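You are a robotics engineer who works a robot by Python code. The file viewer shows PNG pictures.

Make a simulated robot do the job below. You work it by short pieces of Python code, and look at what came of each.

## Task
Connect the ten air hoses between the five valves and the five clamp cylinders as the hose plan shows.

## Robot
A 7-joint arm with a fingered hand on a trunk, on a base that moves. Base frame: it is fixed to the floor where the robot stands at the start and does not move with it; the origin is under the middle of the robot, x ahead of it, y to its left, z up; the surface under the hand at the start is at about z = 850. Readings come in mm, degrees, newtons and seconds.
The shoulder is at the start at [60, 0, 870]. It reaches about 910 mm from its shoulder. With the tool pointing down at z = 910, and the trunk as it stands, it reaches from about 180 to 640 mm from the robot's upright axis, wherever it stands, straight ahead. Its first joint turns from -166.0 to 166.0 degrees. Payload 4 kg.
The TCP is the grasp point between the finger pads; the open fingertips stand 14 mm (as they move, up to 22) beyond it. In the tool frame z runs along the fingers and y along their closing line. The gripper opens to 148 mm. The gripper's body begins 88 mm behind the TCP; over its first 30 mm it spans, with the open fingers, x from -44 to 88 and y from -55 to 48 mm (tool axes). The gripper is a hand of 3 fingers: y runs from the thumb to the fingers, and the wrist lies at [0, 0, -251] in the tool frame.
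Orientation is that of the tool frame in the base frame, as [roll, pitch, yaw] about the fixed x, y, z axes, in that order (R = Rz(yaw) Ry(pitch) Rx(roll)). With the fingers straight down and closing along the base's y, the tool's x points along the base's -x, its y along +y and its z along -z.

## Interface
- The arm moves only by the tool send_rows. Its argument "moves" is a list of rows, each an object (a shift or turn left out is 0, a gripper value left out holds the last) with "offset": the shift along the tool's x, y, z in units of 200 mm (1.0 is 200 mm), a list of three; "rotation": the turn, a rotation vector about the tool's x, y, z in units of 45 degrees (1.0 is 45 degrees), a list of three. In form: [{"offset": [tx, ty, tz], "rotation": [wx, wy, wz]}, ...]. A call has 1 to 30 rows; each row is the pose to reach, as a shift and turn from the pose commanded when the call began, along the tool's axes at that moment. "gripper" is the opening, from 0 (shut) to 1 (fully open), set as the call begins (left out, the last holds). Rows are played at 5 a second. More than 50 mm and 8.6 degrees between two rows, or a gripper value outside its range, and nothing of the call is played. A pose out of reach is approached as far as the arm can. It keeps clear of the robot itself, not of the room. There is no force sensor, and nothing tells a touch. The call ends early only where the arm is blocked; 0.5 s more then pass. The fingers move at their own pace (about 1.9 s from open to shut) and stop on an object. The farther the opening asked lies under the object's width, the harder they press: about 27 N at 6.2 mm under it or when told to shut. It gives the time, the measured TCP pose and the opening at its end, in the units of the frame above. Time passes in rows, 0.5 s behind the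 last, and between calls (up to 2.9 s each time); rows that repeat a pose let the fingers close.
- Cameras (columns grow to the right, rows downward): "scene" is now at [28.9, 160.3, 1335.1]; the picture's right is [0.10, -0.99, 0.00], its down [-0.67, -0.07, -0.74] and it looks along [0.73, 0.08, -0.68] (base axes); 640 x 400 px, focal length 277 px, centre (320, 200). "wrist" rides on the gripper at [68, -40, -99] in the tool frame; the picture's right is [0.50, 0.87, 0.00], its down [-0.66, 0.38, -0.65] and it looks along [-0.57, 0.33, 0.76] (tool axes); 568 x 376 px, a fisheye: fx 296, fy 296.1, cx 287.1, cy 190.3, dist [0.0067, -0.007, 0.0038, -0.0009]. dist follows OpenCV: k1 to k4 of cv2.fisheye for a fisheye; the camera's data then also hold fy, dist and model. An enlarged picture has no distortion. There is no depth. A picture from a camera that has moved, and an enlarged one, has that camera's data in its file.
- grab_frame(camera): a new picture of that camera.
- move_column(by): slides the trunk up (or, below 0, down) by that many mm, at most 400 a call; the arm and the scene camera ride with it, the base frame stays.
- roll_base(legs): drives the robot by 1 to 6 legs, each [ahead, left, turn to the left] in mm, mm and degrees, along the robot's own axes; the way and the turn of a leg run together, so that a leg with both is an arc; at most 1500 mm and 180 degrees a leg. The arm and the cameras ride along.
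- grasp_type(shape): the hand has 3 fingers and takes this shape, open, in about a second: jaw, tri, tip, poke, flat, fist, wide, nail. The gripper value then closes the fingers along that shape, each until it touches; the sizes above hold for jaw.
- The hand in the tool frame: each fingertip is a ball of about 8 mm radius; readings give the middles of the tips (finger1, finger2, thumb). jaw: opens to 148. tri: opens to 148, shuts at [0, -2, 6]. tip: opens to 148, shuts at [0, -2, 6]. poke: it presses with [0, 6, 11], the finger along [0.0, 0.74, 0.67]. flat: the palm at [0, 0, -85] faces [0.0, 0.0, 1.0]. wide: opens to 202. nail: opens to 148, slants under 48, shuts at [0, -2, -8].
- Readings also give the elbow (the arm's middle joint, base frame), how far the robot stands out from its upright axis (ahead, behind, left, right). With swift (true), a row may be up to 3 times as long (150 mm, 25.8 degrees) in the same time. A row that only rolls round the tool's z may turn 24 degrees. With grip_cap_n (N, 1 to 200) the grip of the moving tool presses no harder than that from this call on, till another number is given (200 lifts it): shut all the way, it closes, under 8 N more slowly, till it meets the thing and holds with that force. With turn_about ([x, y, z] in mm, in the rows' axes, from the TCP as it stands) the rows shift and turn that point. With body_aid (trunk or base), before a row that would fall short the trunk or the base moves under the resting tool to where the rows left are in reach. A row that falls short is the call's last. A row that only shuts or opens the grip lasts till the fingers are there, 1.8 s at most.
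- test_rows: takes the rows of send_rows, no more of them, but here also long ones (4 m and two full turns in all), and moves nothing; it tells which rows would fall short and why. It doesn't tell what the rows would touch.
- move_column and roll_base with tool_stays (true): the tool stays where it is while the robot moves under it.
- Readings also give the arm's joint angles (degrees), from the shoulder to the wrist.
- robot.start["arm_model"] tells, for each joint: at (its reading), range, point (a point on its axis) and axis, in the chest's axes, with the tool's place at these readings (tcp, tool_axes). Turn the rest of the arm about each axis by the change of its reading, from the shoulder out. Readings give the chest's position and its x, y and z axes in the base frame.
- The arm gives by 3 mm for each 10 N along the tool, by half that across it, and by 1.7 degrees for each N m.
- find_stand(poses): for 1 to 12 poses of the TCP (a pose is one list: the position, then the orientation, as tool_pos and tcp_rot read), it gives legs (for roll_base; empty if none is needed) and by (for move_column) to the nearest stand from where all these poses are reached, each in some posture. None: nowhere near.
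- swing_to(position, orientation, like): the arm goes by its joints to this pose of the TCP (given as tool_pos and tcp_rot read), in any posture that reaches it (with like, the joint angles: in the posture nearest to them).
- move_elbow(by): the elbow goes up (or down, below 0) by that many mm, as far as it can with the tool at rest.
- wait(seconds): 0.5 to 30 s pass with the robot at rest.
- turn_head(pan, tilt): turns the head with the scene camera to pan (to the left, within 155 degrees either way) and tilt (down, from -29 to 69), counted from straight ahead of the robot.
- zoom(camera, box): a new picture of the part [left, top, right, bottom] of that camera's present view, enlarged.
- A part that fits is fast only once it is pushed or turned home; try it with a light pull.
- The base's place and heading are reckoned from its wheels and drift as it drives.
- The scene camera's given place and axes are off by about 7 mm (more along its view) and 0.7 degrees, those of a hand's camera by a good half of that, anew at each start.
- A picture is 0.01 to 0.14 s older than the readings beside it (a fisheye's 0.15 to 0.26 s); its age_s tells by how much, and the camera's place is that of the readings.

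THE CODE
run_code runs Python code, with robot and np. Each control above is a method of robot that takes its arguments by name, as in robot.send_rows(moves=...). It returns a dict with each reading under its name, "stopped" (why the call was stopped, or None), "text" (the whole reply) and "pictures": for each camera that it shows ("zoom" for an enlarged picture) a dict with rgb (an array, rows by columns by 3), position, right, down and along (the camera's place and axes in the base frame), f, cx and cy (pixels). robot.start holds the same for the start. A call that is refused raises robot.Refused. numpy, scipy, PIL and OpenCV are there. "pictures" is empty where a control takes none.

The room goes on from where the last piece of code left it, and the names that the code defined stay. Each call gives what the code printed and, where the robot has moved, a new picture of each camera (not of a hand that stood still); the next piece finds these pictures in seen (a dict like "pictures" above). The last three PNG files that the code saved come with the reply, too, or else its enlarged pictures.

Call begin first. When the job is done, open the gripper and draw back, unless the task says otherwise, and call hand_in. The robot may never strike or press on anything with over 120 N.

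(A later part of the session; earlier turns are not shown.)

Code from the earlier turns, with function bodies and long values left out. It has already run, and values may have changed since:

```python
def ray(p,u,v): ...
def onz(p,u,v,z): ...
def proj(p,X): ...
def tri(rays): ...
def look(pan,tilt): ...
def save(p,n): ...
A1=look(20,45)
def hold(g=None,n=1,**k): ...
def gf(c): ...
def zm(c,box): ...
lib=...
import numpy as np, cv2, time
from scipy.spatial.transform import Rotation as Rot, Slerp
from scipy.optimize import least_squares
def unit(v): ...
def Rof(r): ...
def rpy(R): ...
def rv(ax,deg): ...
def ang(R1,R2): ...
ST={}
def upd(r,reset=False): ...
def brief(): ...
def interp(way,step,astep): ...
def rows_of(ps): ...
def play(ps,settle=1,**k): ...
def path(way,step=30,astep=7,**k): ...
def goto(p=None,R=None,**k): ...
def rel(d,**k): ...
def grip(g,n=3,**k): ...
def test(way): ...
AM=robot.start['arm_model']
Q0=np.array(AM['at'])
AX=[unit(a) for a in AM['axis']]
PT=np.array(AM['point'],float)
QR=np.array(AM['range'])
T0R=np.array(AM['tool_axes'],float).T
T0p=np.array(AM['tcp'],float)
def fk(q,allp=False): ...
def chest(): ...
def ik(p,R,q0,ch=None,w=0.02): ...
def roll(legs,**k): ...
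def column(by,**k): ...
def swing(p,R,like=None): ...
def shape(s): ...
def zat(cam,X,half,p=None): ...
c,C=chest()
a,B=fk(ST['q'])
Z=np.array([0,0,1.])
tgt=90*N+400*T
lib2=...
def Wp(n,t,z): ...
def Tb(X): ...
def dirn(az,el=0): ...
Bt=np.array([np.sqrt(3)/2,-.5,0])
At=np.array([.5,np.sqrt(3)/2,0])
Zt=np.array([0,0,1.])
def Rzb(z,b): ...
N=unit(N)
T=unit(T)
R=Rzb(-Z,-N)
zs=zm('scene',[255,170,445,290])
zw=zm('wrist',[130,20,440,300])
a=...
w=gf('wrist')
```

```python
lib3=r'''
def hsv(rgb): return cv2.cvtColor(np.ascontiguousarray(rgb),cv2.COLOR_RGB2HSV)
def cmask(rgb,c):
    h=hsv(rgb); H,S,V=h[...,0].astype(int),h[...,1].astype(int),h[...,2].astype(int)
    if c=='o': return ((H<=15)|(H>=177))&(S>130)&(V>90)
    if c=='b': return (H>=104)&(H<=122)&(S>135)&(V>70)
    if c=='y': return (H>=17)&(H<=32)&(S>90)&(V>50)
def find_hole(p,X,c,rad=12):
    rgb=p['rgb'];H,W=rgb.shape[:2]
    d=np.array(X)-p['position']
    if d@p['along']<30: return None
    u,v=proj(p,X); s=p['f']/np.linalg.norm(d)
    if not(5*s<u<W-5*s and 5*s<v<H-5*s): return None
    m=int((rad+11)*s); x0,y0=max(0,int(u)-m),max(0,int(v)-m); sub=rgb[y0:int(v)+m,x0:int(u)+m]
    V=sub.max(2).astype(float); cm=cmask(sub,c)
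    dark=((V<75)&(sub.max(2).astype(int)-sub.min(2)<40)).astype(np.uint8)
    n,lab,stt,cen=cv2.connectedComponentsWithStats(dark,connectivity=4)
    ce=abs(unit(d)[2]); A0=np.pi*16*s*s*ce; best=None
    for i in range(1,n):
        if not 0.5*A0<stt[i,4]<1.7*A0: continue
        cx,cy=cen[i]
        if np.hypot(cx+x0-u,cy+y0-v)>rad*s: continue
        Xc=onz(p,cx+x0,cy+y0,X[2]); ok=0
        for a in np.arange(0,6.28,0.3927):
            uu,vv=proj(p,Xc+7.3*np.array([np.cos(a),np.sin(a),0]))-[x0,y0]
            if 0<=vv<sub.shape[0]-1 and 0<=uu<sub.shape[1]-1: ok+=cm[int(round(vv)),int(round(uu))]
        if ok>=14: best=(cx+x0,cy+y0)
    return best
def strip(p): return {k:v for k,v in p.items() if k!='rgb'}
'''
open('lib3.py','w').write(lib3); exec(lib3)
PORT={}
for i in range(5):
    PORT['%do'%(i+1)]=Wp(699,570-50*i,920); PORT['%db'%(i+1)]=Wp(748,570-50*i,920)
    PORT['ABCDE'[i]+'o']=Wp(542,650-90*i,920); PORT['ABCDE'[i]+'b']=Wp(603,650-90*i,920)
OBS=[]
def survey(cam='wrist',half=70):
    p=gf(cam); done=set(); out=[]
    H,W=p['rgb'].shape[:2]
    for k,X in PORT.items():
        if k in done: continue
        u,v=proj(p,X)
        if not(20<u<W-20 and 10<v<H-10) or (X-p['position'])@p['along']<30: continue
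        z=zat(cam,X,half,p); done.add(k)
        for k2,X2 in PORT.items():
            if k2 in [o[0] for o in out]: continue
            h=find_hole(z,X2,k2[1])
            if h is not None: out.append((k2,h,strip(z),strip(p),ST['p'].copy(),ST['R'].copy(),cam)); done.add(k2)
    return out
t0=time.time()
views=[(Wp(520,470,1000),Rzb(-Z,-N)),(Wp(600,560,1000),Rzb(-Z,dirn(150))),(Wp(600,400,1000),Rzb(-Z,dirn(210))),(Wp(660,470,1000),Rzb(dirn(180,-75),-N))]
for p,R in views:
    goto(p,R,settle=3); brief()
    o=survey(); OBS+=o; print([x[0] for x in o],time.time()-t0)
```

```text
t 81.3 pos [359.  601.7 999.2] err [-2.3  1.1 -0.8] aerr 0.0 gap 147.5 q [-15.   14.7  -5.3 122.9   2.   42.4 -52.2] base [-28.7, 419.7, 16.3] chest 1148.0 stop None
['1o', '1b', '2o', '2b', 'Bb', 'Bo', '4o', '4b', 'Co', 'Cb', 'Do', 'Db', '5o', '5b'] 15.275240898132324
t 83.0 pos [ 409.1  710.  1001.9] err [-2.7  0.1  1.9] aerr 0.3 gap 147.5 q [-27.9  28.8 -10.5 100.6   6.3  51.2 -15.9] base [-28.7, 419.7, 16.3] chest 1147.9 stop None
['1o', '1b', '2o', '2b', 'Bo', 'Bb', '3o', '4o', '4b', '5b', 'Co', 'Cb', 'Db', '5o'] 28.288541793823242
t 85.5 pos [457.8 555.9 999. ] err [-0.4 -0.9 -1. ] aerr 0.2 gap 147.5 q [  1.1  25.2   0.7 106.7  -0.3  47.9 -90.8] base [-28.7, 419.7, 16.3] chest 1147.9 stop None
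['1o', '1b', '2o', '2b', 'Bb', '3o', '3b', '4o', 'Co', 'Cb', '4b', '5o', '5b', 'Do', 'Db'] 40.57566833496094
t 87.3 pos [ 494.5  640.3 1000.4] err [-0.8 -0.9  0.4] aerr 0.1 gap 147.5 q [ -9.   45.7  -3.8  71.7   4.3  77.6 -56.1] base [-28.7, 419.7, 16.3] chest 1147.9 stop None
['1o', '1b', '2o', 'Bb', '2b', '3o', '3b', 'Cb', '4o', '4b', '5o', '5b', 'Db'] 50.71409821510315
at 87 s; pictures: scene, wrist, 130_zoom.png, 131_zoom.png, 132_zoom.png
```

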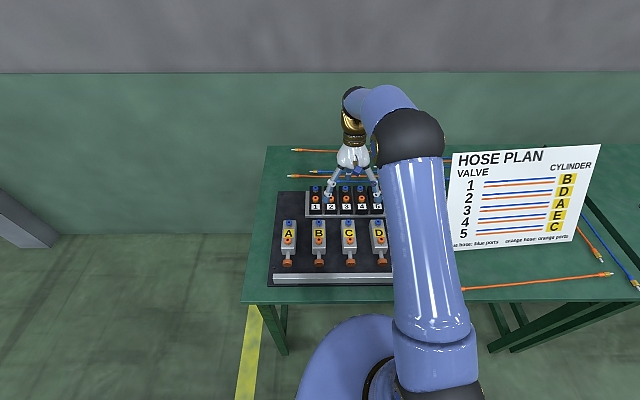

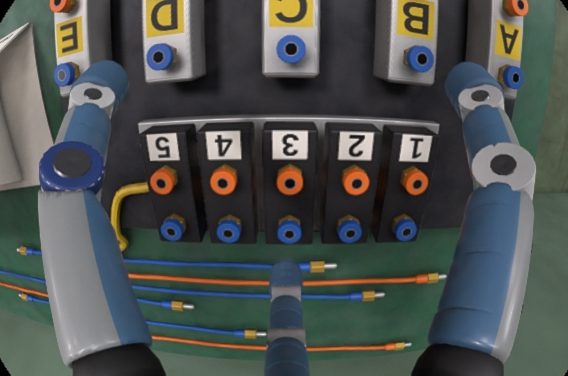

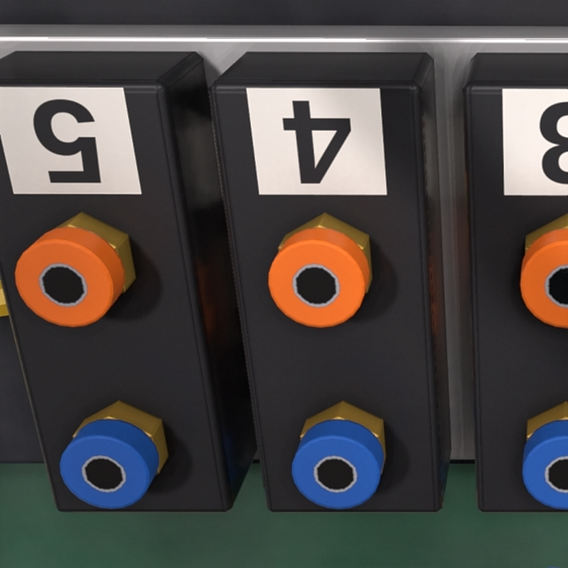

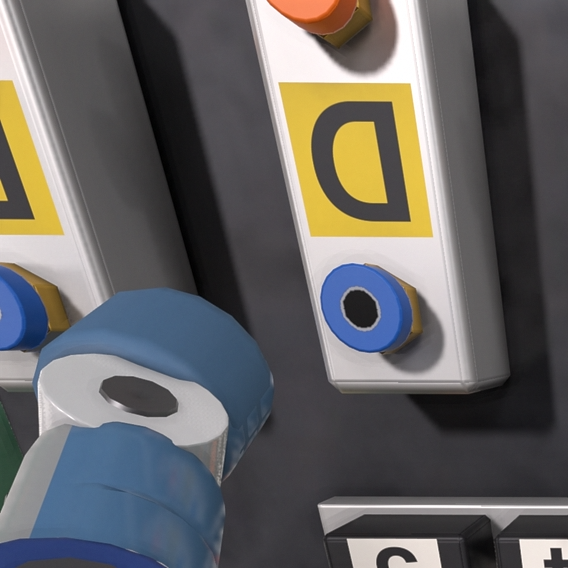

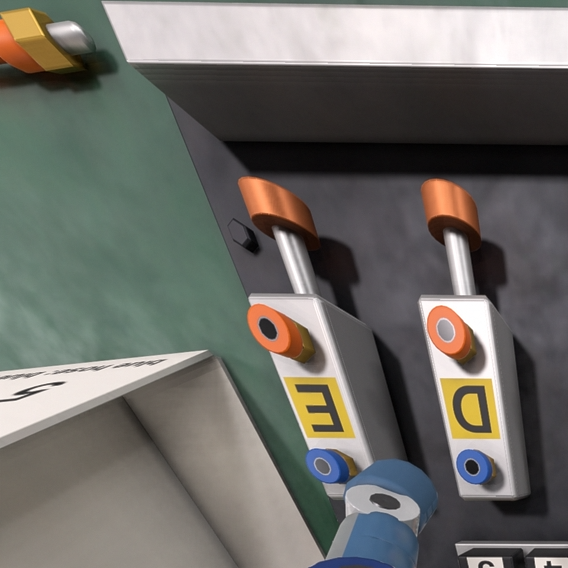

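```python
views=[(Wp(600,620,1000),Rzb(-Z,dirn(180))),(Wp(600,560,1010),Rzb(-Z,dirn(90))),(Wp(600,520,1020),Rzb(dirn(90,-70),dirn(90))),(Wp(600,470,1010),Rzb(-Z,dirn(180))),(Wp(580,380,1010),Rzb(dirn(-90,-75),dirn(250))),(Wp(560,310,1000),Rzb(-Z,dirn(180)))]
for p,R in views:
    goto(p,R,settle=3); brief()
    o=survey(half=85); OBS+=o; print([x[0] for x in o])
def bundle(OBS,verbose=True):
    keys=sorted(set(o[0] for o in OBS)); vid={}
    for o in OBS: vid.setdefault(tuple(o[4]),len(vid))
    nk=len(keys); nv=len(vid)
    RY=[ray(o[2],*o[1]) for o in OBS]
    def f(x):
        dt,dw=x[:3],Rot.from_rotvec(x[3:6]/500).as_matrix(); P=x[6:6+3*nk].reshape(-1,3); V=x[6+3*nk:].reshape(-1,6); res=[]
        VR=Rot.from_rotvec(V[:,3:]/500).as_matrix()
        for o,(c,d) in zip(OBS,RY):
            R=o[5]; j=vid[tuple(o[4])]
            c2=c+R@dt+V[j,:3]; d2=VR[j]@R@dw@R.T@d
            res.append(np.cross(P[keys.index(o[0])]-c2,d2)/0.15)
        return np.r_[np.concatenate(res),(V[:,:3]/0.5).ravel(),(V[:,3:]/0.9).ravel(),dt/4,x[3:6]/4]
    x0=np.r_[np.zeros(6),np.array([PORT[k] for k in keys]).ravel(),np.zeros(6*nv)]
    s=least_squares(f,x0,loss='soft_l1')
    x=s.x; P=x[6:6+3*nk].reshape(-1,3)
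    print('dt',np.round(x[:3],2).tolist(),'dw deg',np.round(np.degrees(x[3:6]/500),2).tolist(),'rms',np.sqrt(np.mean(s.fun[:3*len(OBS)]**2))*0.15)
    print(x[6+3*nk:].reshape(-1,6))
    return x[:3],x[3:6]/500,dict(zip(keys,P))
dt,dw,PP=bundle(OBS)
for k in PP: print(k,Tb(PP[k]),sum(o[0]==k for o in OBS))
```

```text
t 89.2 pos [394.5 766.6 998.8] err [ 0.1 -0.8 -1.2] aerr 0.3 gap 147.5 q [-29.   32.2  -4.   94.8   2.7  53.3 -36.5] base [-28.7, 419.7, 16.3] chest 1148.1 stop None
['1o', '1b', '2o', '2b', 'Ab', 'Bb', '3o', '3b']
t 92.6 pos [ 411.4  709.7 1010.9] err [-0.4 -0.2  0.9] aerr 0.1 gap 147.5 q [-39.2  29.9 -25.9 100.1  15.7  53.7  36.3] base [-28.7, 419.7, 16.3] chest 1147.8 stop None
['2o', '3b', '3o', '4o', '4b', '5b', 'Bb', 'Co', 'Cb', '5o']
t 93.9 pos [ 422.7  671.8 1020.4] err [-0.7  0.1  0.4] aerr 0.2 gap 147.5 q [-18.7  25.8 -18.3 105.7  34.7  54.6   9.7] base [-28.7, 419.7, 16.3] chest 1147.8 stop None
['1o', '2o', '3o', '3b', '4o', '4b', 'Bo', 'Bb', 'Do', 'Cb', '5o', '5b']
t 97.4 pos [ 437.1  623.4 1009.8] err [-0.8 -0.4 -0.2] aerr 0.2 gap 147.5 q [-14.3  24.7  -7.2 105.3   3.8  50.  -55.2] base [-28.7, 419.7, 16.3] chest 1147.8 stop None
['1o', '1b', '2o', '2b', 'Bb', '3o', '3b', '4o', '4b', 'Co', 'Cb', 'Db', '5o', '5b']
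t 100.3 pos [ 445.6  531.4 1009.7] err [ 0.7 -0.5 -0.3] aerr 0.2 gap 147.5 q [  -7.    23.    -1.9  110.1  -18.8   50.  -112.1] base [-28.7, 419.7, 16.3] chest 1149.5 stop None
['1o', '1b', '2o', '2b', 'Bb', '3o', '3b', 'Cb', '4o', 'Ao', 'Ab', 'Bo', 'Co', '4b', '5o', '5b', 'Do', 'Db']
t 103.2 pos [ 444.3  458.9 1000.4] err [-1.7 -0.2  0.4] aerr 0.3 gap 147.5 q [  4.   21.8 -10.9 112.6   5.4  46.3 -78.6] base [-28.7, 419.7, 16.3] chest 1149.5 stop None
['3o', '3b', '4o', '4b', 'Do', 'Db', '5o', '5b', 'Eo', 'Eb']
dt [-4.47, 1.75, 4.61] dw deg [-0.27, -0.19, -0.22] rms 0.026377068308245474
[[ 0.2  0.7 -0.2 -0.2  0.3 -0.3]
 [-0.3 -0.6 -0.1 -0.2  0.2 -0.5]
 [ 0.2  0.1  0.5  0.5 -0.4 -0.1]
 [ 0.6  0.4  0.8  0.2 -0.4 -0.2]
 [-0.  -0.1 -0.5 -0.3  0.4 -0.4]
 [ 0.1 -0.1  0.1 -0.3 -0.3  0. ]
 [-0.5 -0.   0.7 -0.3 -0.1  0.5]
 [ 0.1  0.5  0.1  0.  -0.   0.8]
 [-0.1 -0.8 -0.6 -0.1  0.2  0.7]
 [-0.3 -0.1 -0.4  0.1  0.6 -0.2]]
1b [749.9 572.  913.9] 7
1o [704.9 572.1 913.9] 8
2b [749.7 522.  913.9] 7
2o [704.7 522.1 914. ] 9
3b [749.5 472.1 914. ] 8
3o [704.6 472.2 914.1] 9
4b [749.4 422.1 914. ] 9
4o [704.4 422.3 914.1] 9
5b [749.3 372.3 914. ] 9
5o [704.3 372.4 914.1] 9
Ab [610.3 652.5 913.6] 2
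Ao [551.2 540.  986.7] 1
Bb [609.9 562.2 913.9] 9
Bo [548.  562.4 914. ] 4
Cb [609.7 472.4 914.1] 8
Co [547.8 472.5 914.2] 6
Db [609.5 382.5 914.1] 7
Do [547.6 382.7 914.3] 5
Eb [680.6 283.6 809.6] 1
Eo [550.7 292.2 904.9] 1
at 103 s; pictures: scene, wrist, 201_zoom.png, 202_zoom.png, 203_zoom.png
```

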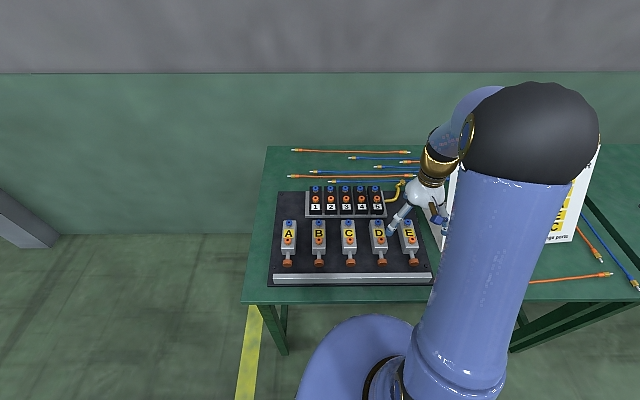

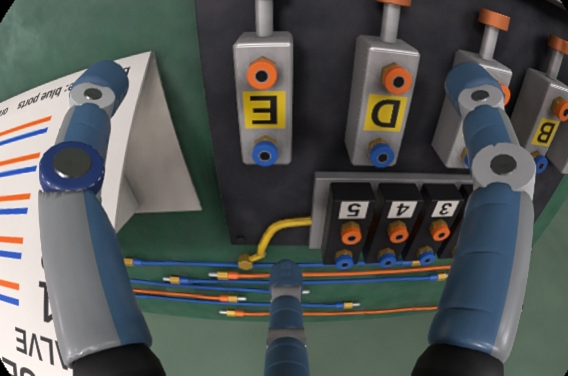

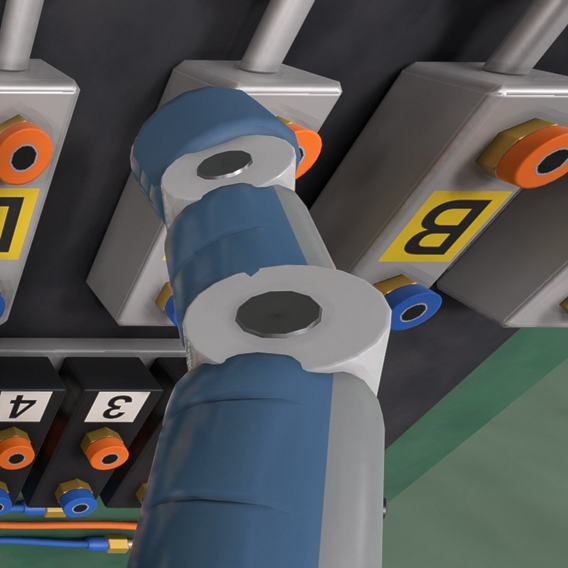

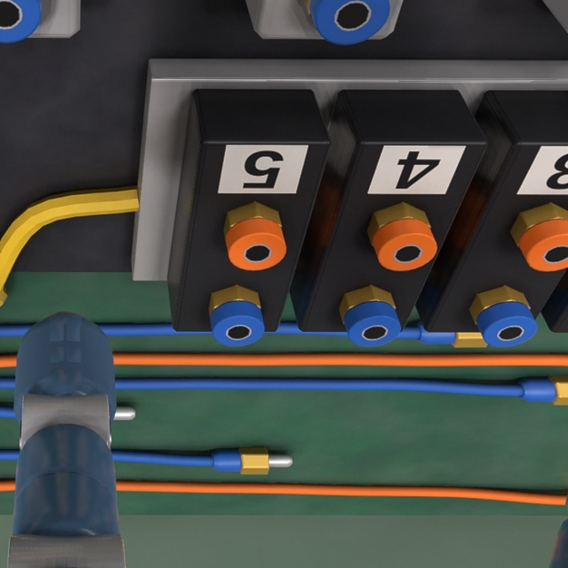

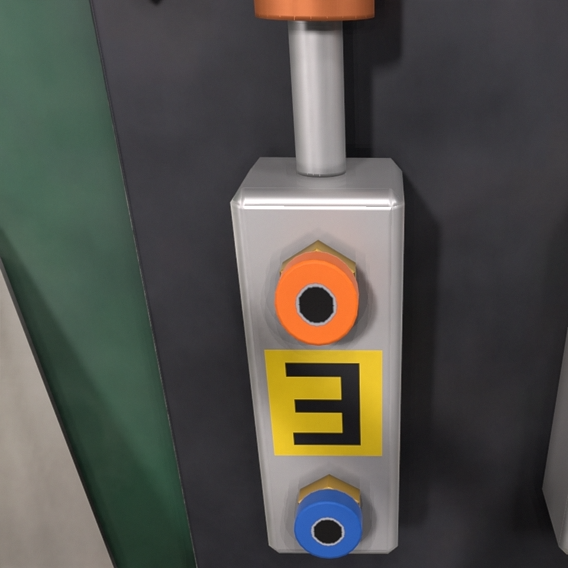

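```python
lib4=r'''
CAL={'wrist':(np.array([-4.47,1.75,4.61]),np.radians([-0.27,-0.19,-0.22]))}
def Wp(n,t,z): return O+n*N+t*T+z*Z
def Tb(X): X=np.array(X,float)-O; return np.stack([X@N,X@T,X@Z],-1)
def Td(X): X=np.array(X,float); return np.stack([X@N,X@T,X@Z],-1)
GRID={}
for i in range(5):
    GRID['%do'%(i+1)]=np.array([704.6,572.3-50*i,914.]); GRID['%db'%(i+1)]=np.array([749.6,572.3-50*i,914.])
    GRID['ABCDE'[i]+'o']=np.array([547.8,652.3-90*i,914.]); GRID['ABCDE'[i]+'b']=np.array([609.8,652.3-90*i,914.])
def setports():
    for k in GRID: PORT[k]=Wp(*GRID[k])
def camR(p): return np.stack([p['right'],p['down'],p['along']],1).astype(float)
LASTF={}
def fix(p,cam,full):
    # full: uncorrected full-view camera at the same moment
    p=dict(p); C=camR(full)
    if cam=='wrist':
        R=C@WCAM.T; dt,dw=CAL['wrist']
    else:
        R=C; dt,dw=CAL.get('scene',(np.zeros(3),np.zeros(3)))
    D=R@Rot.from_rotvec(dw).as_matrix()@R.T
    p['position']=np.array(p['position'],float)+R@dt
    for k in ('right','down','along'): p[k]=D@np.array(p[k],float)
    p['toolR']=R; p['cam']=cam
    if cam=='wrist': p['toolp']=np.array(full['position'],float)-R@WPOS
    return p
def gf(c):
    p=robot.grab_frame(camera=c)['pictures'][c]; LASTF[c]=strip(p); return fix(p,c,p)
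def zm(c,box):
    return fix(robot.zoom(camera=c,box=[int(round(b)) for b in box])['pictures']['zoom'],c,LASTF[c])
'''
Ws=np.array([o[5].T@camR(o[3]) for o in OBS]); WCAM=Rot.from_matrix(Ws).mean().as_matrix()
WPOS=np.mean([o[5].T@(o[3]['position']-o[4]) for o in OBS],0)
print(np.round(WCAM,4).tolist(),np.round(WPOS,2).tolist(),np.std([o[5].T@(o[3]['position']-o[4]) for o in OBS],0).tolist(),Ws.std(0).max())
O=np.zeros(3); PPc={k:v for k,v in PP.items() if k not in('Ao','Eb','Eo','Ab')}
open('lib4.py','w').write(lib4); exec(lib4)
def fitframe(PPc):
    global O,N,T
    G=np.array([GRID[k][:2] for k in PPc]); P=np.array([PPc[k][:2] for k in PPc])
    g,p=G-G.mean(0),P-P.mean(0); a=np.arctan2(np.sum(g[:,0]*p[:,1]-g[:,1]*p[:,0]),np.sum(g*p))
    N=np.array([np.cos(a),np.sin(a),0]);T=np.array([-np.sin(a),np.cos(a),0])
    O=np.r_[P.mean(0),0]-G.mean(0)[0]*N-G.mean(0)[1]*T; setports()
    print('frame',O,'%.2f'%np.degrees(a),'res %.2f'%max(np.linalg.norm((PORT[k]-PPc[k])[:2]) for k in PPc))
fitframe(PPc)
print(Tb([337.2,306.1,860]))
path([(Wp(420,310,1010),None),(Wp(400,190,960),Rzb(-Z,dirn(180)))],settle=3); brief()
w1=gf('wrist'); z1=zat('wrist',Wp(415,175,857),50,w1)
goto(Wp(380,190,930),Rzb(-Z,dirn(150)),settle=3); brief()
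w2=gf('wrist'); z2=zat('wrist',Wp(415,175,857),55,w2)
```

```text
Traceback (most recent call last):
  File "code13", line 33, in <module>
    Ws=np.array([o[5].T@camR(o[3]) for o in OBS]); WCAM=Rot.from_matrix(Ws).mean().as_matrix()
                        ^^^^
NameError: name 'camR' is not defined
at 103 s; pictures: none, as the robot has not moved
```

```python
O=np.zeros(3); open('lib4.py','w').write(lib4); exec(lib4)
Ws=np.array([o[5].T@camR(o[3]) for o in OBS]); WCAM=Rot.from_matrix(Ws).mean().as_matrix()
WPOS=np.mean([o[5].T@(o[3]['position']-o[4]) for o in OBS],0)
print(np.round(WCAM,4).tolist(),np.round(WPOS,2).tolist(),np.std([o[5].T@(o[3]['position']-o[4]) for o in OBS],0).tolist(),Ws.std(0).max())
PPc={k:v for k,v in PP.items() if k not in('Ao','Eb','Eo','Ab')}
def fitframe(PPc):
    global O,N,T
    G=np.array([GRID[k][:2] for k in PPc]); P=np.array([PPc[k][:2] for k in PPc])
    g,p=G-G.mean(0),P-P.mean(0); a=np.arctan2(np.sum(g[:,0]*p[:,1]-g[:,1]*p[:,0]),np.sum(g*p))
    N=np.array([np.cos(a),np.sin(a),0]);T=np.array([-np.sin(a),np.cos(a),0])
    O=np.r_[P.mean(0),0]-G.mean(0)[0]*N-G.mean(0)[1]*T; setports()
    print('frame',O,'%.2f'%np.degrees(a),'res %.2f'%max(np.linalg.norm((PORT[k]-PPc[k])[:2]) for k in PPc))
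fitframe(PPc)
print(Tb([337.2,306.1,860]))
path([(Wp(420,310,1010),None),(Wp(400,190,960),Rzb(-Z,dirn(180)))],settle=3); brief()
w1=gf('wrist'); z1=zat('wrist',Wp(415,175,857),50,w1)
goto(Wp(390,170,930),Rzb(-Z,dirn(150)),settle=3); brief()
w2=gf('wrist'); z2=zat('wrist',Wp(415,175,857),55,w2)
```

```text
[[0.5, -0.6553, -0.5661], [0.866, 0.378, 0.3273], [-0.0005, -0.6539, 0.7566]] [67.64, -39.47, -99.14] [0.9501887369078393, 1.3854981099970334, 0.9240601767385076] 0.0014928294688804763
frame [-1.6  1.2  0. ] 16.72 res 0.20
[412.2 194.6 860. ]
t 105.9 pos [326.4 295.8 959.1] err [-0.5 -2.4 -0.9] aerr 0.4 gap 147.5 q [  21.8   16.2  -21.8  132.7   10.6   32.8 -112.5] base [-28.7, 419.7, 16.3] chest 1148.4 stop None
t 107.6 pos [322.4 274.5 929.1] err [-0.6 -1.7 -0.9] aerr 0.3 gap 147.5 q [ 22.5  22.4 -25.3 132.   19.7  29.1 -94.2] base [-28.7, 419.7, 16.3] chest 1148.4 stop None
at 108 s; pictures: scene, wrist, 207_zoom.png, 210_zoom.png
```

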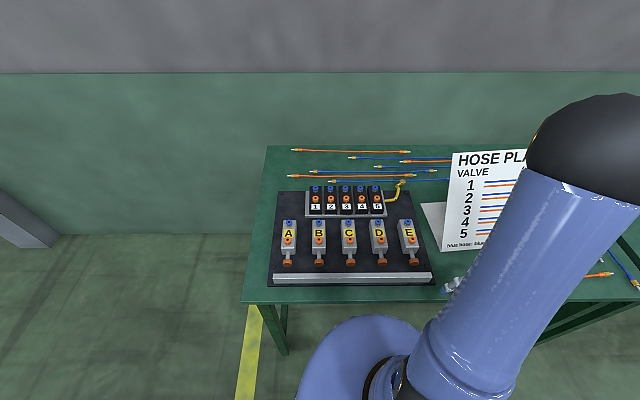

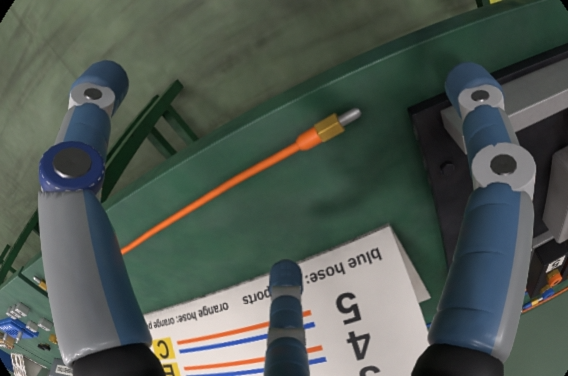

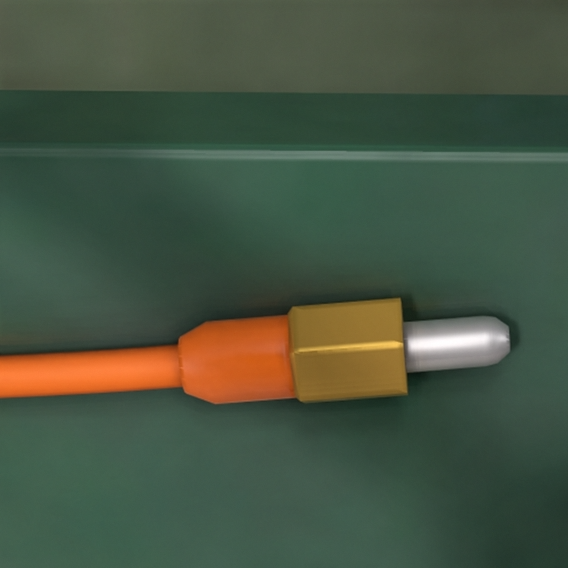

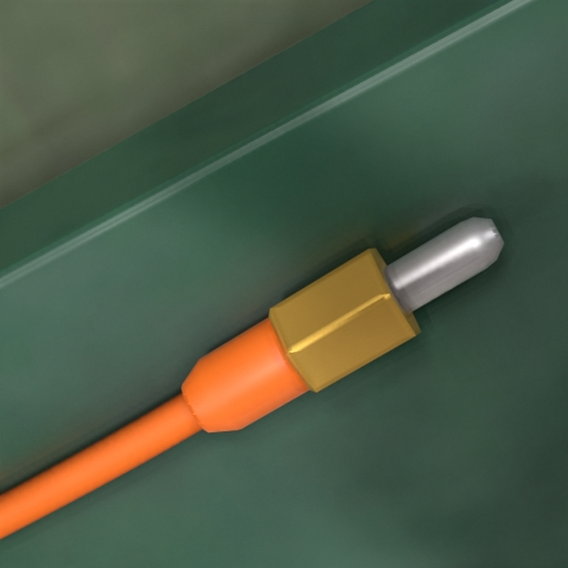

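```python
r=robot.grab_frame(camera='wrist'); print(r.keys()); print(r['text'])
upd(robot.wait(seconds=0.5)); p=robot.grab_frame(camera='wrist')['pictures']['wrist']; print(np.round(ST['R'].T@(p['position']-ST['p']),2).tolist(), np.round(ST['R'].T@camR(p),4).tolist())
for n,a,b in [('tip',(511,338),(499,227)),('hexf_edge',(405,345),(390,295)),('hexb_edge',(292,351),(288,352)),('collar end',(181,366),(191,411)),('hexf axis',(404,347),(397,291)),('hexb axis',(294,353),(293,350))]:
    X,e=tri([ray(z1,*a),ray(z2,*b)]); print(n,Tb(X),e)
def wid(p,a,b,X):
    o,d1=ray(p,*a);o,d2=ray(p,*b); return np.linalg.norm(X-o)*np.arccos(d1@d2)
X=onz(z1,350,350,857)
print('hex',wid(z1,(350,301),(354,399),X),'collar',wid(z1,(250,318),(253,402),X),'spig',wid(z1,(450,318),(452,370),X),'hose',wid(z1,(100,351),(101,394),X))
print('table edge',Tb(onz(z1,284,153,850)),Tb(onz(z2,284,143,850)))
```

```text
dict_keys(['stopped', 'text', 'taken', 'pictures'])
taken
[65.55, -37.52, -101.27] [[0.4999, -0.6554, -0.566], [0.866, 0.379, 0.3261], [0.0007, -0.6532, 0.7572]]
tip [416.9 205.  862.3] [0.2, 0.2]
hexf_edge [413.5 190.2 871.7] [0.15, 0.15]
hexb_edge [416.6 175.2 867.7] [0.02, 0.02]
collar end [419.7 159.8 865.7] [0.23, 0.23]
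hexf axis [418.3 190.4 862.7] [0.02, 0.02]
hexb axis [418.7 175.3 864.1] [0.04, 0.04]
hex 13.463035961542149 collar 11.53436696793347 spig 7.128689614043952 hose 5.8549783376606515
table edge [396.5 174.  850. ] [398.7 184.9 850. ]
at 108 s; pictures: scene, wrist
```

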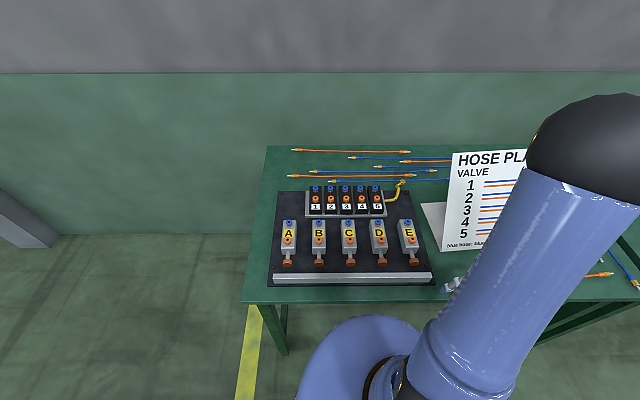

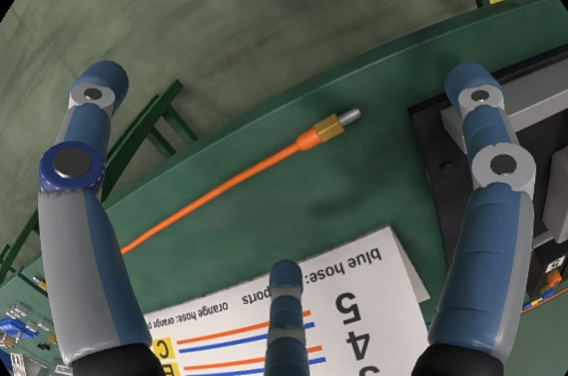

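```python
path([(Wp(400,250,1050),None),(Wp(500,400,1200),Rzb(-Z,dirn(90)))]); brief()
R=Rzb(dirn(0,-50),dirn(90))
print(test([(Wp(800,350,1230),R)]))
goto(Wp(800,350,1230),R,settle=3); brief()
w3=gf('wrist'); z3=zm('wrist',[130,20,440,330])
```

```text
t 111.4 pos [ 361.5  527.5 1198.2] err [-0.7 -0.6 -1.8] aerr 0.2 gap 147.5 q [ -5.3  -2.9  -5.7 105.9  -0.5  77.1  29.3] base [-28.7, 419.7, 16.3] chest 1148.4 stop None
every row is in reach
fingertips at the last pose, as now bent (base frame): [[708.0, 622.0, 1272.0], [691.0, 489.0, 1226.0], [603.0, 591.0, 1181.0]]
t 114.3 pos [ 666.9  565.5 1229.8] err [ 3.  -1.  -0.2] aerr 0.1 gap 147.5 q [ 2.2 22.3 -6.  78.7 10.7 39.7 17.1] base [-28.7, 419.7, 16.3] chest 1148.4 stop None
at 114 s; pictures: scene, wrist, 220_zoom.png
```

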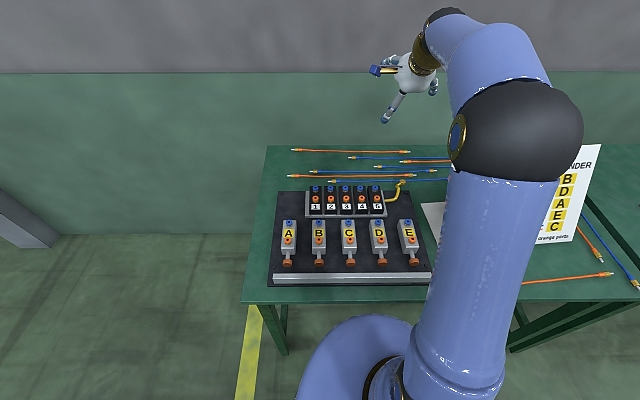

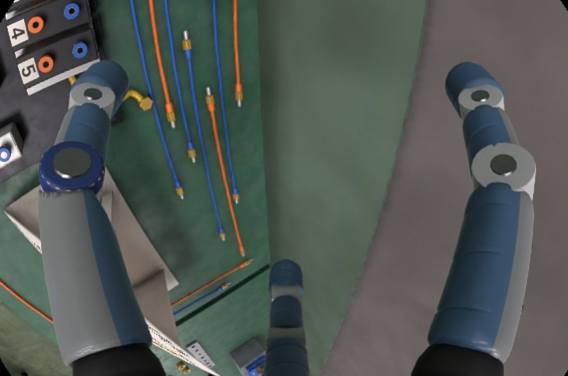

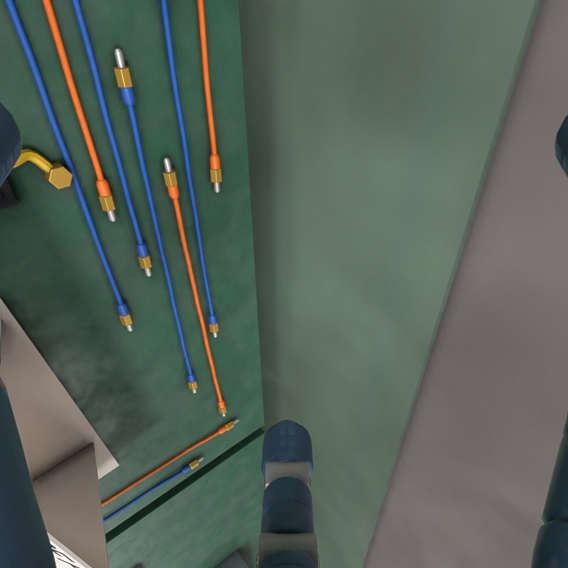

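```python
for n,a in dict(b1R=(130,331),o1R=(113,221),b2R=(149,276),b3L=(118,48),b3R=(195,393),o2L=(167,157),o2R=(224,417),b4R=(216,337),o3R=(217,193),oRfar=(238,420),bRfar=(203,457)).items():
    print(n,Tb(onz(z3,*a,857)))
print('card base',Tb(onz(z3,119,467,850)),'yellow',Tb(onz(z3,60,177,880)))
# scene calibration
SOBS=[]
for pan,tilt in [(0,50),(-25,35),(25,62),(30,35),(-30,62)]:
    robot.turn_head(pan=pan,tilt=tilt)
    p=gf('scene')
    for X in (Wp(725,472,914),Wp(580,607,914),Wp(580,380,914)):
        z=zat('scene',X,53,p)
        for k in PORT:
            h=find_hole(z,PORT[k],k[1],rad=16)
            if h is not None: SOBS.append((k,h,strip(z)))
    print(len(SOBS))
def f(x):
    res=[]
    for k,h,z in SOBS:
        c,d=ray(z,*h); R=z['toolR']
        res.append(np.cross(PORT[k]-c-R@x[:3],R@Rot.from_rotvec(x[3:]/500).as_matrix()@R.T@d))
    return np.r_[np.concatenate(res),x*0.03]
s=least_squares(f,np.zeros(6)); print(s.x[:3],np.degrees(s.x[3:]/500).round(2).tolist(),np.sqrt(np.mean(s.fun**2)))
CAL['scene']=(s.x[:3],s.x[3:]/500)
A=look(0,50)
za=zm('scene',[275,135,425,200])
```

```text
b1R [847.2  40.7 857. ]
o1R [866.4 192.3 857. ]
b2R [889.5 108.5 857. ]
b3L [914.4 348.5 857. ]
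b3R [ 914.8 -139.5  857. ]
o2L [941.9 243.6 857. ]
o2R [ 959.6 -245.6  857. ]
b4R [968.  -44.5 857. ]
o3R [999.  184.8 857. ]
oRfar [ 988.2 -280.8  857. ]
bRfar [ 902.7 -322.3  857. ]
card base [ 766.6 -214.1  850. ] yellow [825.6 260.3 880. ]
25
48
74
86
114
[-5.3 -1.4  3.1] [-0.15, 0.17, 0.04] 0.24882347002776112
at 123 s; pictures: scene, wrist, 245_zoom.png, 246_zoom.png, 249_zoom.png
```

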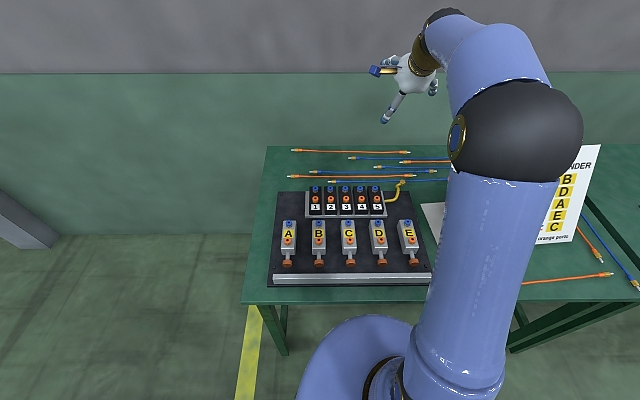

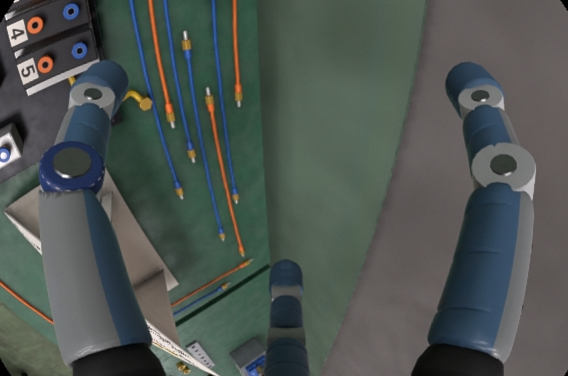

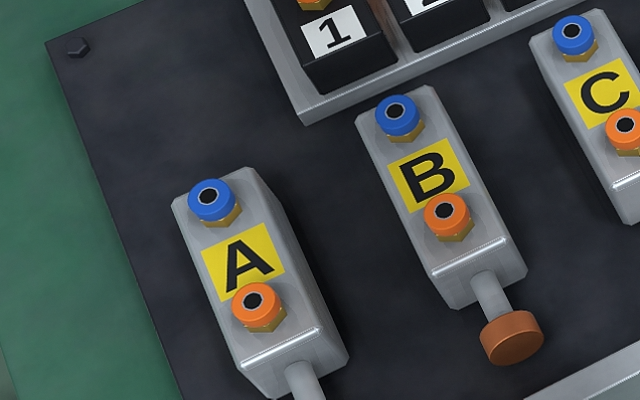

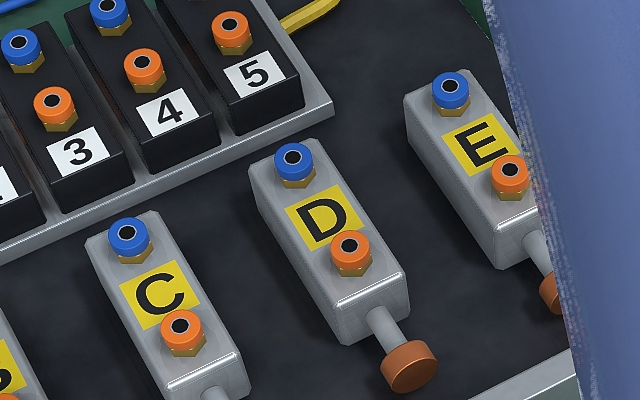

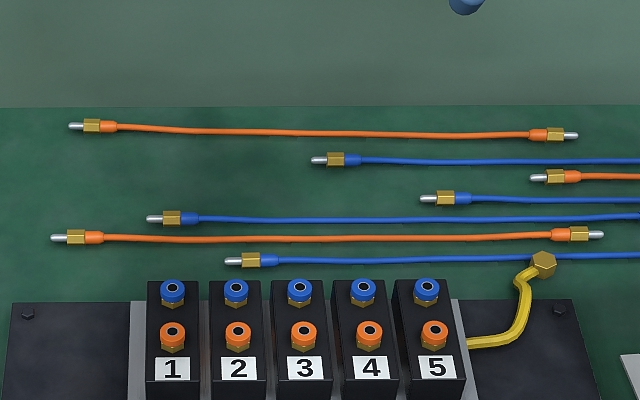

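```python
for n,a in dict(o3L=(68,125),o3R=(578,136),b4L=(310,160),o2L=(530,178),b3L=(420,199),b2L=(146,218),o1L=(50,238),o1R=(604,235),b1L=(224,261)).items():
    print(n,Tb(onz(za,*a,857)))
print('back edge',Tb(onz(za,20,108,850)))
for n,a,z in [('tfl',(241,303),850),('tbl',(267,146),850),('boardFL',(267,286),858),('boardFR',(436,286),858),('boardBL',(278,191),858),('boardBR',(410,191),858),('oFrontR',(614,274),857),('cardFL',(441,251),850),('cardFR',(572,241),850),('cardBL',(420,203),850),('cardTL',(453,152),1122),('cardTR',(601,144),1122)]:
    print(n,Tb(onz(A,*a,z)))
A1c=fix(A1,'scene',A1)
for n,a in dict(bRnear=(510,318),oRnear=(481,287),oFR=(490,297),oFL=(316,304)).items(): print(n,Tb(onz(A1c,*a,857)))
```

```text
o3L [1013.7  673.6  857. ]
o3R [994.2 185.4 857. ]
b4L [961.9 443.9 857. ]
o2L [935.7 242.5 857. ]
b3L [908.5 347.8 857. ]
b2L [885.7 596.3 857. ]
o1L [861.2 680.4 857. ]
o1R [861.4 191.2 857. ]
b1L [832.2 527.8 857. ]
back edge [1048.1  723.5  850. ]
tfl [389.8 770.3 850. ]
tbl [1052.   777.5  850. ]
boardFL [433.6 704.  858. ]
boardFR [430.9 233.6 858. ]
boardBL [788.4 705.9 858. ]
boardBR [785.6 229.8 858. ]
oFrontR [ 463.9 -287.5  857. ]
cardFL [545.2 184.2 850. ]
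cardFR [ 578.4 -239.3  850. ]
cardBL [736.1 203.3 850. ]
cardTL [ 687.7  202.6 1122. ]
cardTR [ 718.6 -211.5 1122. ]
bRnear [ 406.  -324.9  857. ]
oRnear [ 493.4 -278.6  857. ]
oFR [ 463.6 -293.4  857. ]
oFL [415.5 199.5 857. ]
at 123 s; pictures: none, as the robot has not moved
```

```python
lib5=r'''
def gopen(r): return float(np.clip((2*(r-8)+0.5)/148,0,1))
def pickR(s,theta,side):
    # s: horizontal spigot direction; theta: tool tilt from straight down toward s; side=+1: thumb is the third finger, -1: finger1
    s=unit([s[0],s[1],0]); th=np.radians(theta)
    z=-np.cos(th)*Z+np.sin(th)*s; e=np.cos(th)*s+np.sin(th)*Z
    return Rzb(z,rv(z,60*side)@e)
def Et(side): return rv(Zt,-60*side)@Bt
def pickP(X,R,side,r=17.3): return X-R@(6*Zt-0.5*r*Et(side))
def tips(): 
    f=np.array(ST['r']['fingertips'],float); return ST['p']+f@ST['R'].T
'''
open('lib5.py','w').write(lib5); exec(lib5)
print(Et(1),Et(-1))
for side in (1,-1):
    R=pickR(dirn(93),45,side); print(side,Td(R@Bt),ik(Wp(418,168,900),R,ST['q']), ik(Wp(418,168,900),R,np.array([20,20,0,120,0,40,0.])))
```

```text
[ 0. -1.  0.] [0.9 0.5 0. ]
1 [0.8 0.4 0.4] (array([ 48.9,  52.6, -10.5,  94.4,  28.4,  78.1,  10.7]), np.float64(0.008373131314927736)) (array([53.1, 52.2, -4.8, 94.4, 24.6, 76.6, 13.9]), np.float64(0.012732599958884238))
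-1 [-0.9  0.3  0.4] (array([ 68. ,  53.3,  15.9,  94.4,  10.3,  72.8, -93.9]), np.float64(0.01857623660617503)) (array([ 72.3,  54.5,  21.9,  94.4,   5.8,  72.3, -90. ]), np.float64(0.017236674130904336))
at 123 s; pictures: none, as the robot has not moved
```

```python
side=-1; Rp=pickR(dirn(93),45,side)
goto(Wp(480,400,1150),Rzb(-Z,dirn(150)),gripper=gopen(25)); brief()
path([(Wp(410,200,1000),Rp),(pickP(Wp(418,168,900),Rp,side),Rp)],settle=3); brief()
w4=gf('wrist'); z4=zat('wrist',Wp(418,180,857),55,w4)
print(Tb(tips()))
```

```text
t 125.4 pos [ 342.5  524.3 1150.1] err [-0.6  1.9  0.1] aerr 0.2 gap 34.9 q [  4.2  -4.7   3.4 116.6   0.2  68.  -31.6] base [-28.7, 419.7, 16.3] chest 1148.4 stop None
t 128.7 pos [348.  283.3 912.6] err [-1.8 -0.8  2.2] aerr 0.2 gap 34.8 q [  44.3   51.7  -17.1   95.8   32.2   80.4 -112.5] base [-28.7, 419.7, 16.3] chest 1150.4 stop None
[[414.6 191.  926.7]
 [437.1 165.5 898.9]
 [395.2 163.9 899.1]]
at 129 s; pictures: scene, wrist, 254_zoom.png
```

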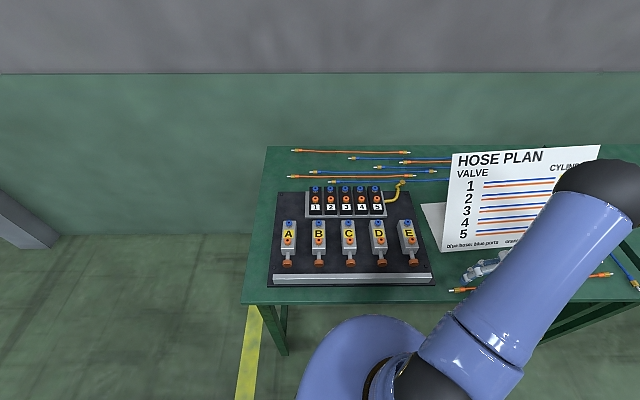

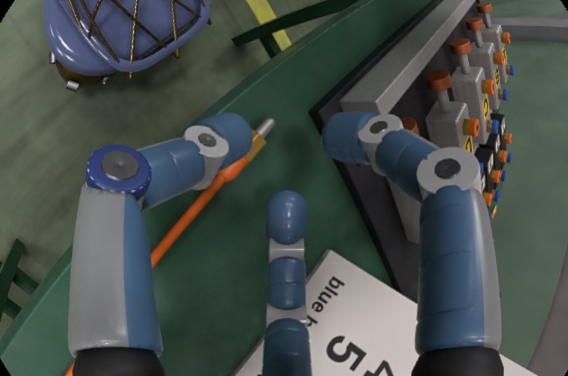

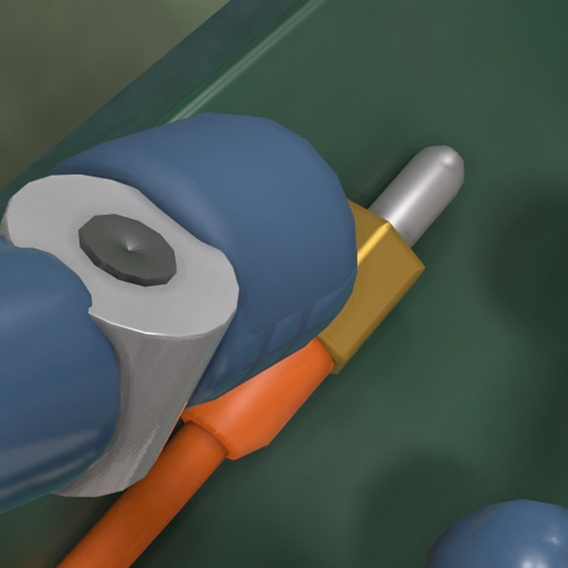

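```python
for n,a,b,c in [('tip',(510,338),(499,227),(451,157)),('hexf_edge',(405,345),(390,295),(389,222)),('collar end',(181,366),(191,411),(206,436))]:
    X,e=tri([ray(z1,*a),ray(z2,*b),ray(z4,*c)]); print(n,Tb(X),e)
h=hsv(z4['rgb'])
for n,(u,v) in dict(steel=(420,200),steel2=(400,205),steel3=(440,205),brass=(380,290),brass2=(365,230),collar=(270,410),hose=(140,510),fing=(260,200),fing2=(300,320),fing3=(50,350),joint=(200,270),joint2=(130,400),table=(450,400),shadow=(540,260)).items(): print(n,h[v,u],z4['rgb'][v,u])
h=hsv(z3['rgb'])
for n,(u,v) in dict(bluecol=(127,96),bluecol2=(142,250),bluehose=(60,140),fing=(288,450)).items(): print(n,h[v,u],z3['rgb'][v,u])
h=hsv(za['rgb'])
for n,(u,v) in dict(bluecol=(188,218),brass=(172,219),ocol=(94,237),steel=(58,238),table=(100,180),fing=(465,6)).items(): print(n,h[v,u],za['rgb'][v,u])
```

```text
tip [416.9 204.9 861.4] [0.54, 0.25, 0.78]
hexf_edge [414.6 190.1 868.6] [0.64, 0.51, 1.07]
collar end [419.8 159.5 864.4] [0.74, 0.39, 1.08]
steel [170   5 170] [170 167 168]
steel2 [170   4 211] [211 208 209]
steel3 [ 13  15 121] [121 117 114]
brass [ 19 165 153] [153 118  54]
brass2 [ 20 166 140] [140 109  49]
collar [ 10 207 208] [208  96  39]
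hose [ 11 232 142] [142  60  13]
fing [106 109 136] [ 78 105 136]
fing2 [105 106  96] [56 76 96]
fing3 [106 109 117] [ 67  90 117]
joint [150   3 168] [168 166 168]
joint2 [  0   8 100] [100  97  97]
table [73 82 87] [59 87 71]
shadow [72 77 56] [39 56 46]
bluecol [110 146 204] [ 87 125 204]
bluecol2 [111 132 197] [ 95 126 197]
bluehose [110 170 185] [ 62 105 185]
fing [104 108  73] [42 59 73]
bluecol [110 174 179] [ 57  98 179]
brass [ 22 148 160] [160 135  67]
ocol [ 10 156 245] [245 147  95]
steel [101  20 217] [200 211 217]
table [ 79 106  94] [55 94 80]
fing [106 135  87] [41 63 87]
at 129 s; pictures: none, as the robot has not moved
```

```python
lib6=r'''
from scipy.optimize import minimize
DIM=dict(rs=3.6,Ls=15.0,rh=7.5,Lh=15.0,rc=5.8,Lc=15.5)
def projm(p,X):
    d=np.asarray(X,float)-p['position']; x,y,z=d@p['right'],d@p['down'],d@p['along']
    if p.get('model')=='fisheye':
        r=np.maximum(np.hypot(x,y),1e-9); t=np.arctan2(r,z); k=p['dist']; td=t*(1+k[0]*t**2+k[1]*t**4+k[2]*t**6+k[3]*t**8)
        return np.stack([p['cx']+p['f']*td*x/r,p['cy']+p['fy']*td*y/r],-1)
    return np.stack([p['cx']+p['f']*x/z,p['cy']+p.get('fy',p['f'])*y/z],-1)
def perp(a,ref=None):
    if ref is None: ref=np.array([0.3,0.5,0.81]) if abs(a@[0.3,0.5,0.81])<0.9 else np.array([1.,0,0])
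    u=unit(np.cross(a,ref)); return u,np.cross(a,u)
A20=np.linspace(0,2*np.pi,20,endpoint=False); A6=np.arange(6)*np.pi/3
def plugparts(tip,a,roll,ref,D=None):
    # a: unit vector from the tip toward the hose
    D=D or DIM; u,v=perp(a,ref)
    def ring(s,r,A=A20): return tip+s*a+r*(np.cos(A)[:,None]*u+np.sin(A)[:,None]*v)
    s1=D['Ls'];s2=s1+D['Lh'];s3=s2+D['Lc']
    sp=np.vstack([ring(0,D['rs']*0.6),ring(2.2,D['rs']),ring(s1,D['rs'])])
    hx=np.vstack([ring(s1,D['rh'],A6+roll),ring(s2,D['rh'],A6+roll)])
    co=np.vstack([ring(s2,D['rc']),ring(s3-4,D['rc']),ring(s3,3.7)])
    ho=np.vstack([ring(s3,2.95),ring(s3+8,2.95)])
    return [sp,hx,co,ho]
def classes(rgb,c):
    g=cv2.GaussianBlur(rgb,(0,0),0.8); h=hsv(g); H,S,V=[h[...,i].astype(int) for i in range(3)]
    br=(H>=16)&(H<=30)&(S>85)&(V>45)
    r_,g_,b_=[g[...,i].astype(float) for i in range(3)]
    if c=='o': col=((H<=15)|(H>=177))&(S>120)&(V>70)
    else: col=(H>=108)&(H<=122)&(S>115)&(V>60)&(b_-g_>0.29*b_)
    fing=(H>=97)&(H<=112)&(S>55)&(~col)
    steel=(S<52)&(V>85)
    dk=(S<52)&(V>55)&~steel
    Ls=np.where(steel,1.0,np.where(fing|dk,0,-1.0))
    Lh=np.where(br,1.0,np.where(fing,0,np.where(steel,-0.4,-1.0)))
    Lc=np.where(col,1.0,np.where(fing,0,np.where(steel,-0.1,-1.0)))
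    return np.stack([Ls,Lh,Lc,Lc]).astype(np.float32)
def render(p,parts,a,tip,box,sc):
    x0,y0,W,H=box; lab=np.zeros((H,W),np.uint8)
    mid=tip+23*a; order=[0,1,2,3] if (p['position']-mid)@a>0 else [3,2,1,0]
    for i in order:
        q=(projm(p,parts[i])-[x0,y0]+0.5)*sc-0.5
        hull=cv2.convexHull(np.round(q*16).astype(np.int32))
        cv2.fillConvexPoly(lab,hull,i+1,cv2.LINE_8,4)
    return lab
def fitplug(views,c,tip,a,roll=None,z=None,marg=14,prior=None,sig=3.0,dims=False,iters=26,pop=60,seed=0):
    rng=np.random.default_rng(seed)
    tip=np.array(tip,float);a=unit(a);ref=perp(a)[0]; ref=np.cross(ref,a); u,v=perp(a,ref); data=[]
    for p in views:
        s=p['f']/np.linalg.norm(tip+23*a-p['position']); q=projm(p,[tip,tip+54*a]); Hh,Ww=p['rgb'].shape[:2]
        lo=np.clip(q.min(0)-(marg+8)*s,0,[Ww-8,Hh-8]).astype(int); hi=np.clip(q.max(0)+(marg+8)*s,lo+8,[Ww,Hh]).astype(int)
        sc=6.0/s; sub=p['rgb'][lo[1]:hi[1],lo[0]:hi[0]]
        sub=cv2.resize(sub,None,fx=sc,fy=sc,interpolation=cv2.INTER_AREA if sc<1 else cv2.INTER_CUBIC)
        L=classes(sub,c)
        if p.get('mask') is not None:
            L=L*(1-cv2.resize(p['mask'][lo[1]:hi[1],lo[0]:hi[0]].astype(np.float32),(L.shape[2],L.shape[1])))
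        L=np.concatenate([np.zeros_like(L[:1]),L]); L[4]*=0.4
        data.append((p,(lo[0],lo[1],L.shape[2],L.shape[1]),sc,L))
    D0=dict(DIM); keys=list(D0)
    def dec(x):
        aa=unit(a+(x[3]*u+x[4]*v)/18); m=tip+23*a+x[:3]
        if z is not None: aa=unit([aa[0],aa[1],0]); m[2]=z
        D={k:D0[k]+0.15*x[6+i] for i,k in enumerate(keys)} if dims else D0
        return m-23*aa,aa,x[5]/4+(roll or 0),D
    def score(x):
        t,aa,ro,D=dec(x); parts=plugparts(t,aa,ro,ref,D); S=0
        for p,box,sc,L in data:
            lab=render(p,parts,aa,t,box,sc); S+=np.take_along_axis(L,lab[None].astype(np.intp),0).sum()/36
        if prior is not None: S-=prior(t,aa)
        return S
    n=6+(6 if dims else 0); m=np.zeros(n); C=np.eye(n)*sig**2; best=(score(m),m)
    for it in range(iters):
        X=rng.multivariate_normal(m,C,pop); sc_=np.array([score(x) for x in X]); i=np.argsort(-sc_)[:pop//5]
        if sc_[i[0]]>best[0]: best=(sc_[i[0]],X[i[0]])
        w=np.log(len(i)+.5)-np.log(np.arange(len(i))+1); w/=w.sum(); d=X[i]-m
        C=0.5*C+0.5*(d.T*w)@d+1e-4*np.eye(n); m=m+w@d
    if score(m)<best[0]-1: m=best[1]
    t,aa,ro,D=dec(m)
    return dict(tip=t,a=aa,roll=ro,ref=ref,score=score(m),D=D)
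def overlay(p,F,extra=(),size=None):
    im=p['rgb'].copy()
    if F is not None:
        for P in plugparts(F['tip'],F['a'],F.get('roll',0),F.get('ref'),F.get('D'))[:3]:
            cv2.polylines(im,[cv2.convexHull(np.round(projm(p,P)*16).astype(np.int32))],True,(0,255,0),1,cv2.LINE_AA,4)
    for X in extra:
        cv2.drawMarker(im,tuple(int(round(x)) for x in proj(p,X)),(255,0,255),cv2.MARKER_CROSS,12,1)
    if size: im=cv2.resize(im,(int(im.shape[1]*size/im.shape[0]),size),interpolation=cv2.INTER_AREA)
    return im
def sheet(ims,name='a.png',h=400):
    save(np.hstack([cv2.resize(i,(int(i.shape[1]*h/i.shape[0]),h),interpolation=cv2.INTER_AREA) for i in ims]),name)
def azel(d):
    d=Td(d); return np.array([np.degrees(np.arctan2(d[1],d[0])),np.degrees(np.arcsin(d[2]/np.linalg.norm(d)))])
def desc(F): return 'tip %s hosedir az,el %s score %.0f'%(Tb(F['tip']),azel(F['a']),F['score'])
'''
open('lib6.py','w').write(lib6); exec(lib6)
t0=time.time()
F=fitplug([z1,z2,z4],'o',Wp(417,205,862),dirn(-87),dims=True,iters=50); print(desc(F),F['D'],time.time()-t0)
sheet([overlay(p,F) for p in (z1,z2,z4)])
for p in (z1,z2,z4):
    t0=time.time();F1=fitplug([p],'o',Wp(417,205,862),dirn(-87)); print(desc(F1),time.time()-t0)
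```

```text
tip [418.  204.8 860.6] hosedir az,el [-86.9   4.1] score 1226 {'rs': np.float64(3.251319721675026), 'Ls': np.float64(14.56422903635727), 'rh': np.float64(6.455453245442171), 'Lh': np.float64(15.511027450552499), 'rc': np.float64(5.3120282171402335), 'Lc': np.float64(17.052192426606094)} 17.605465412139893
tip [418.5 204.7 859.5] hosedir az,el [-87.4   5.8] score 505 4.261177062988281
tip [419.9 204.4 857. ] hosedir az,el [-86.8   4.1] score 485 5.007969617843628
tip [415.  203.4 863.1] hosedir az,el [-86.8   3.8] score 279 3.970749616622925
at 129 s; pictures: a.png
```

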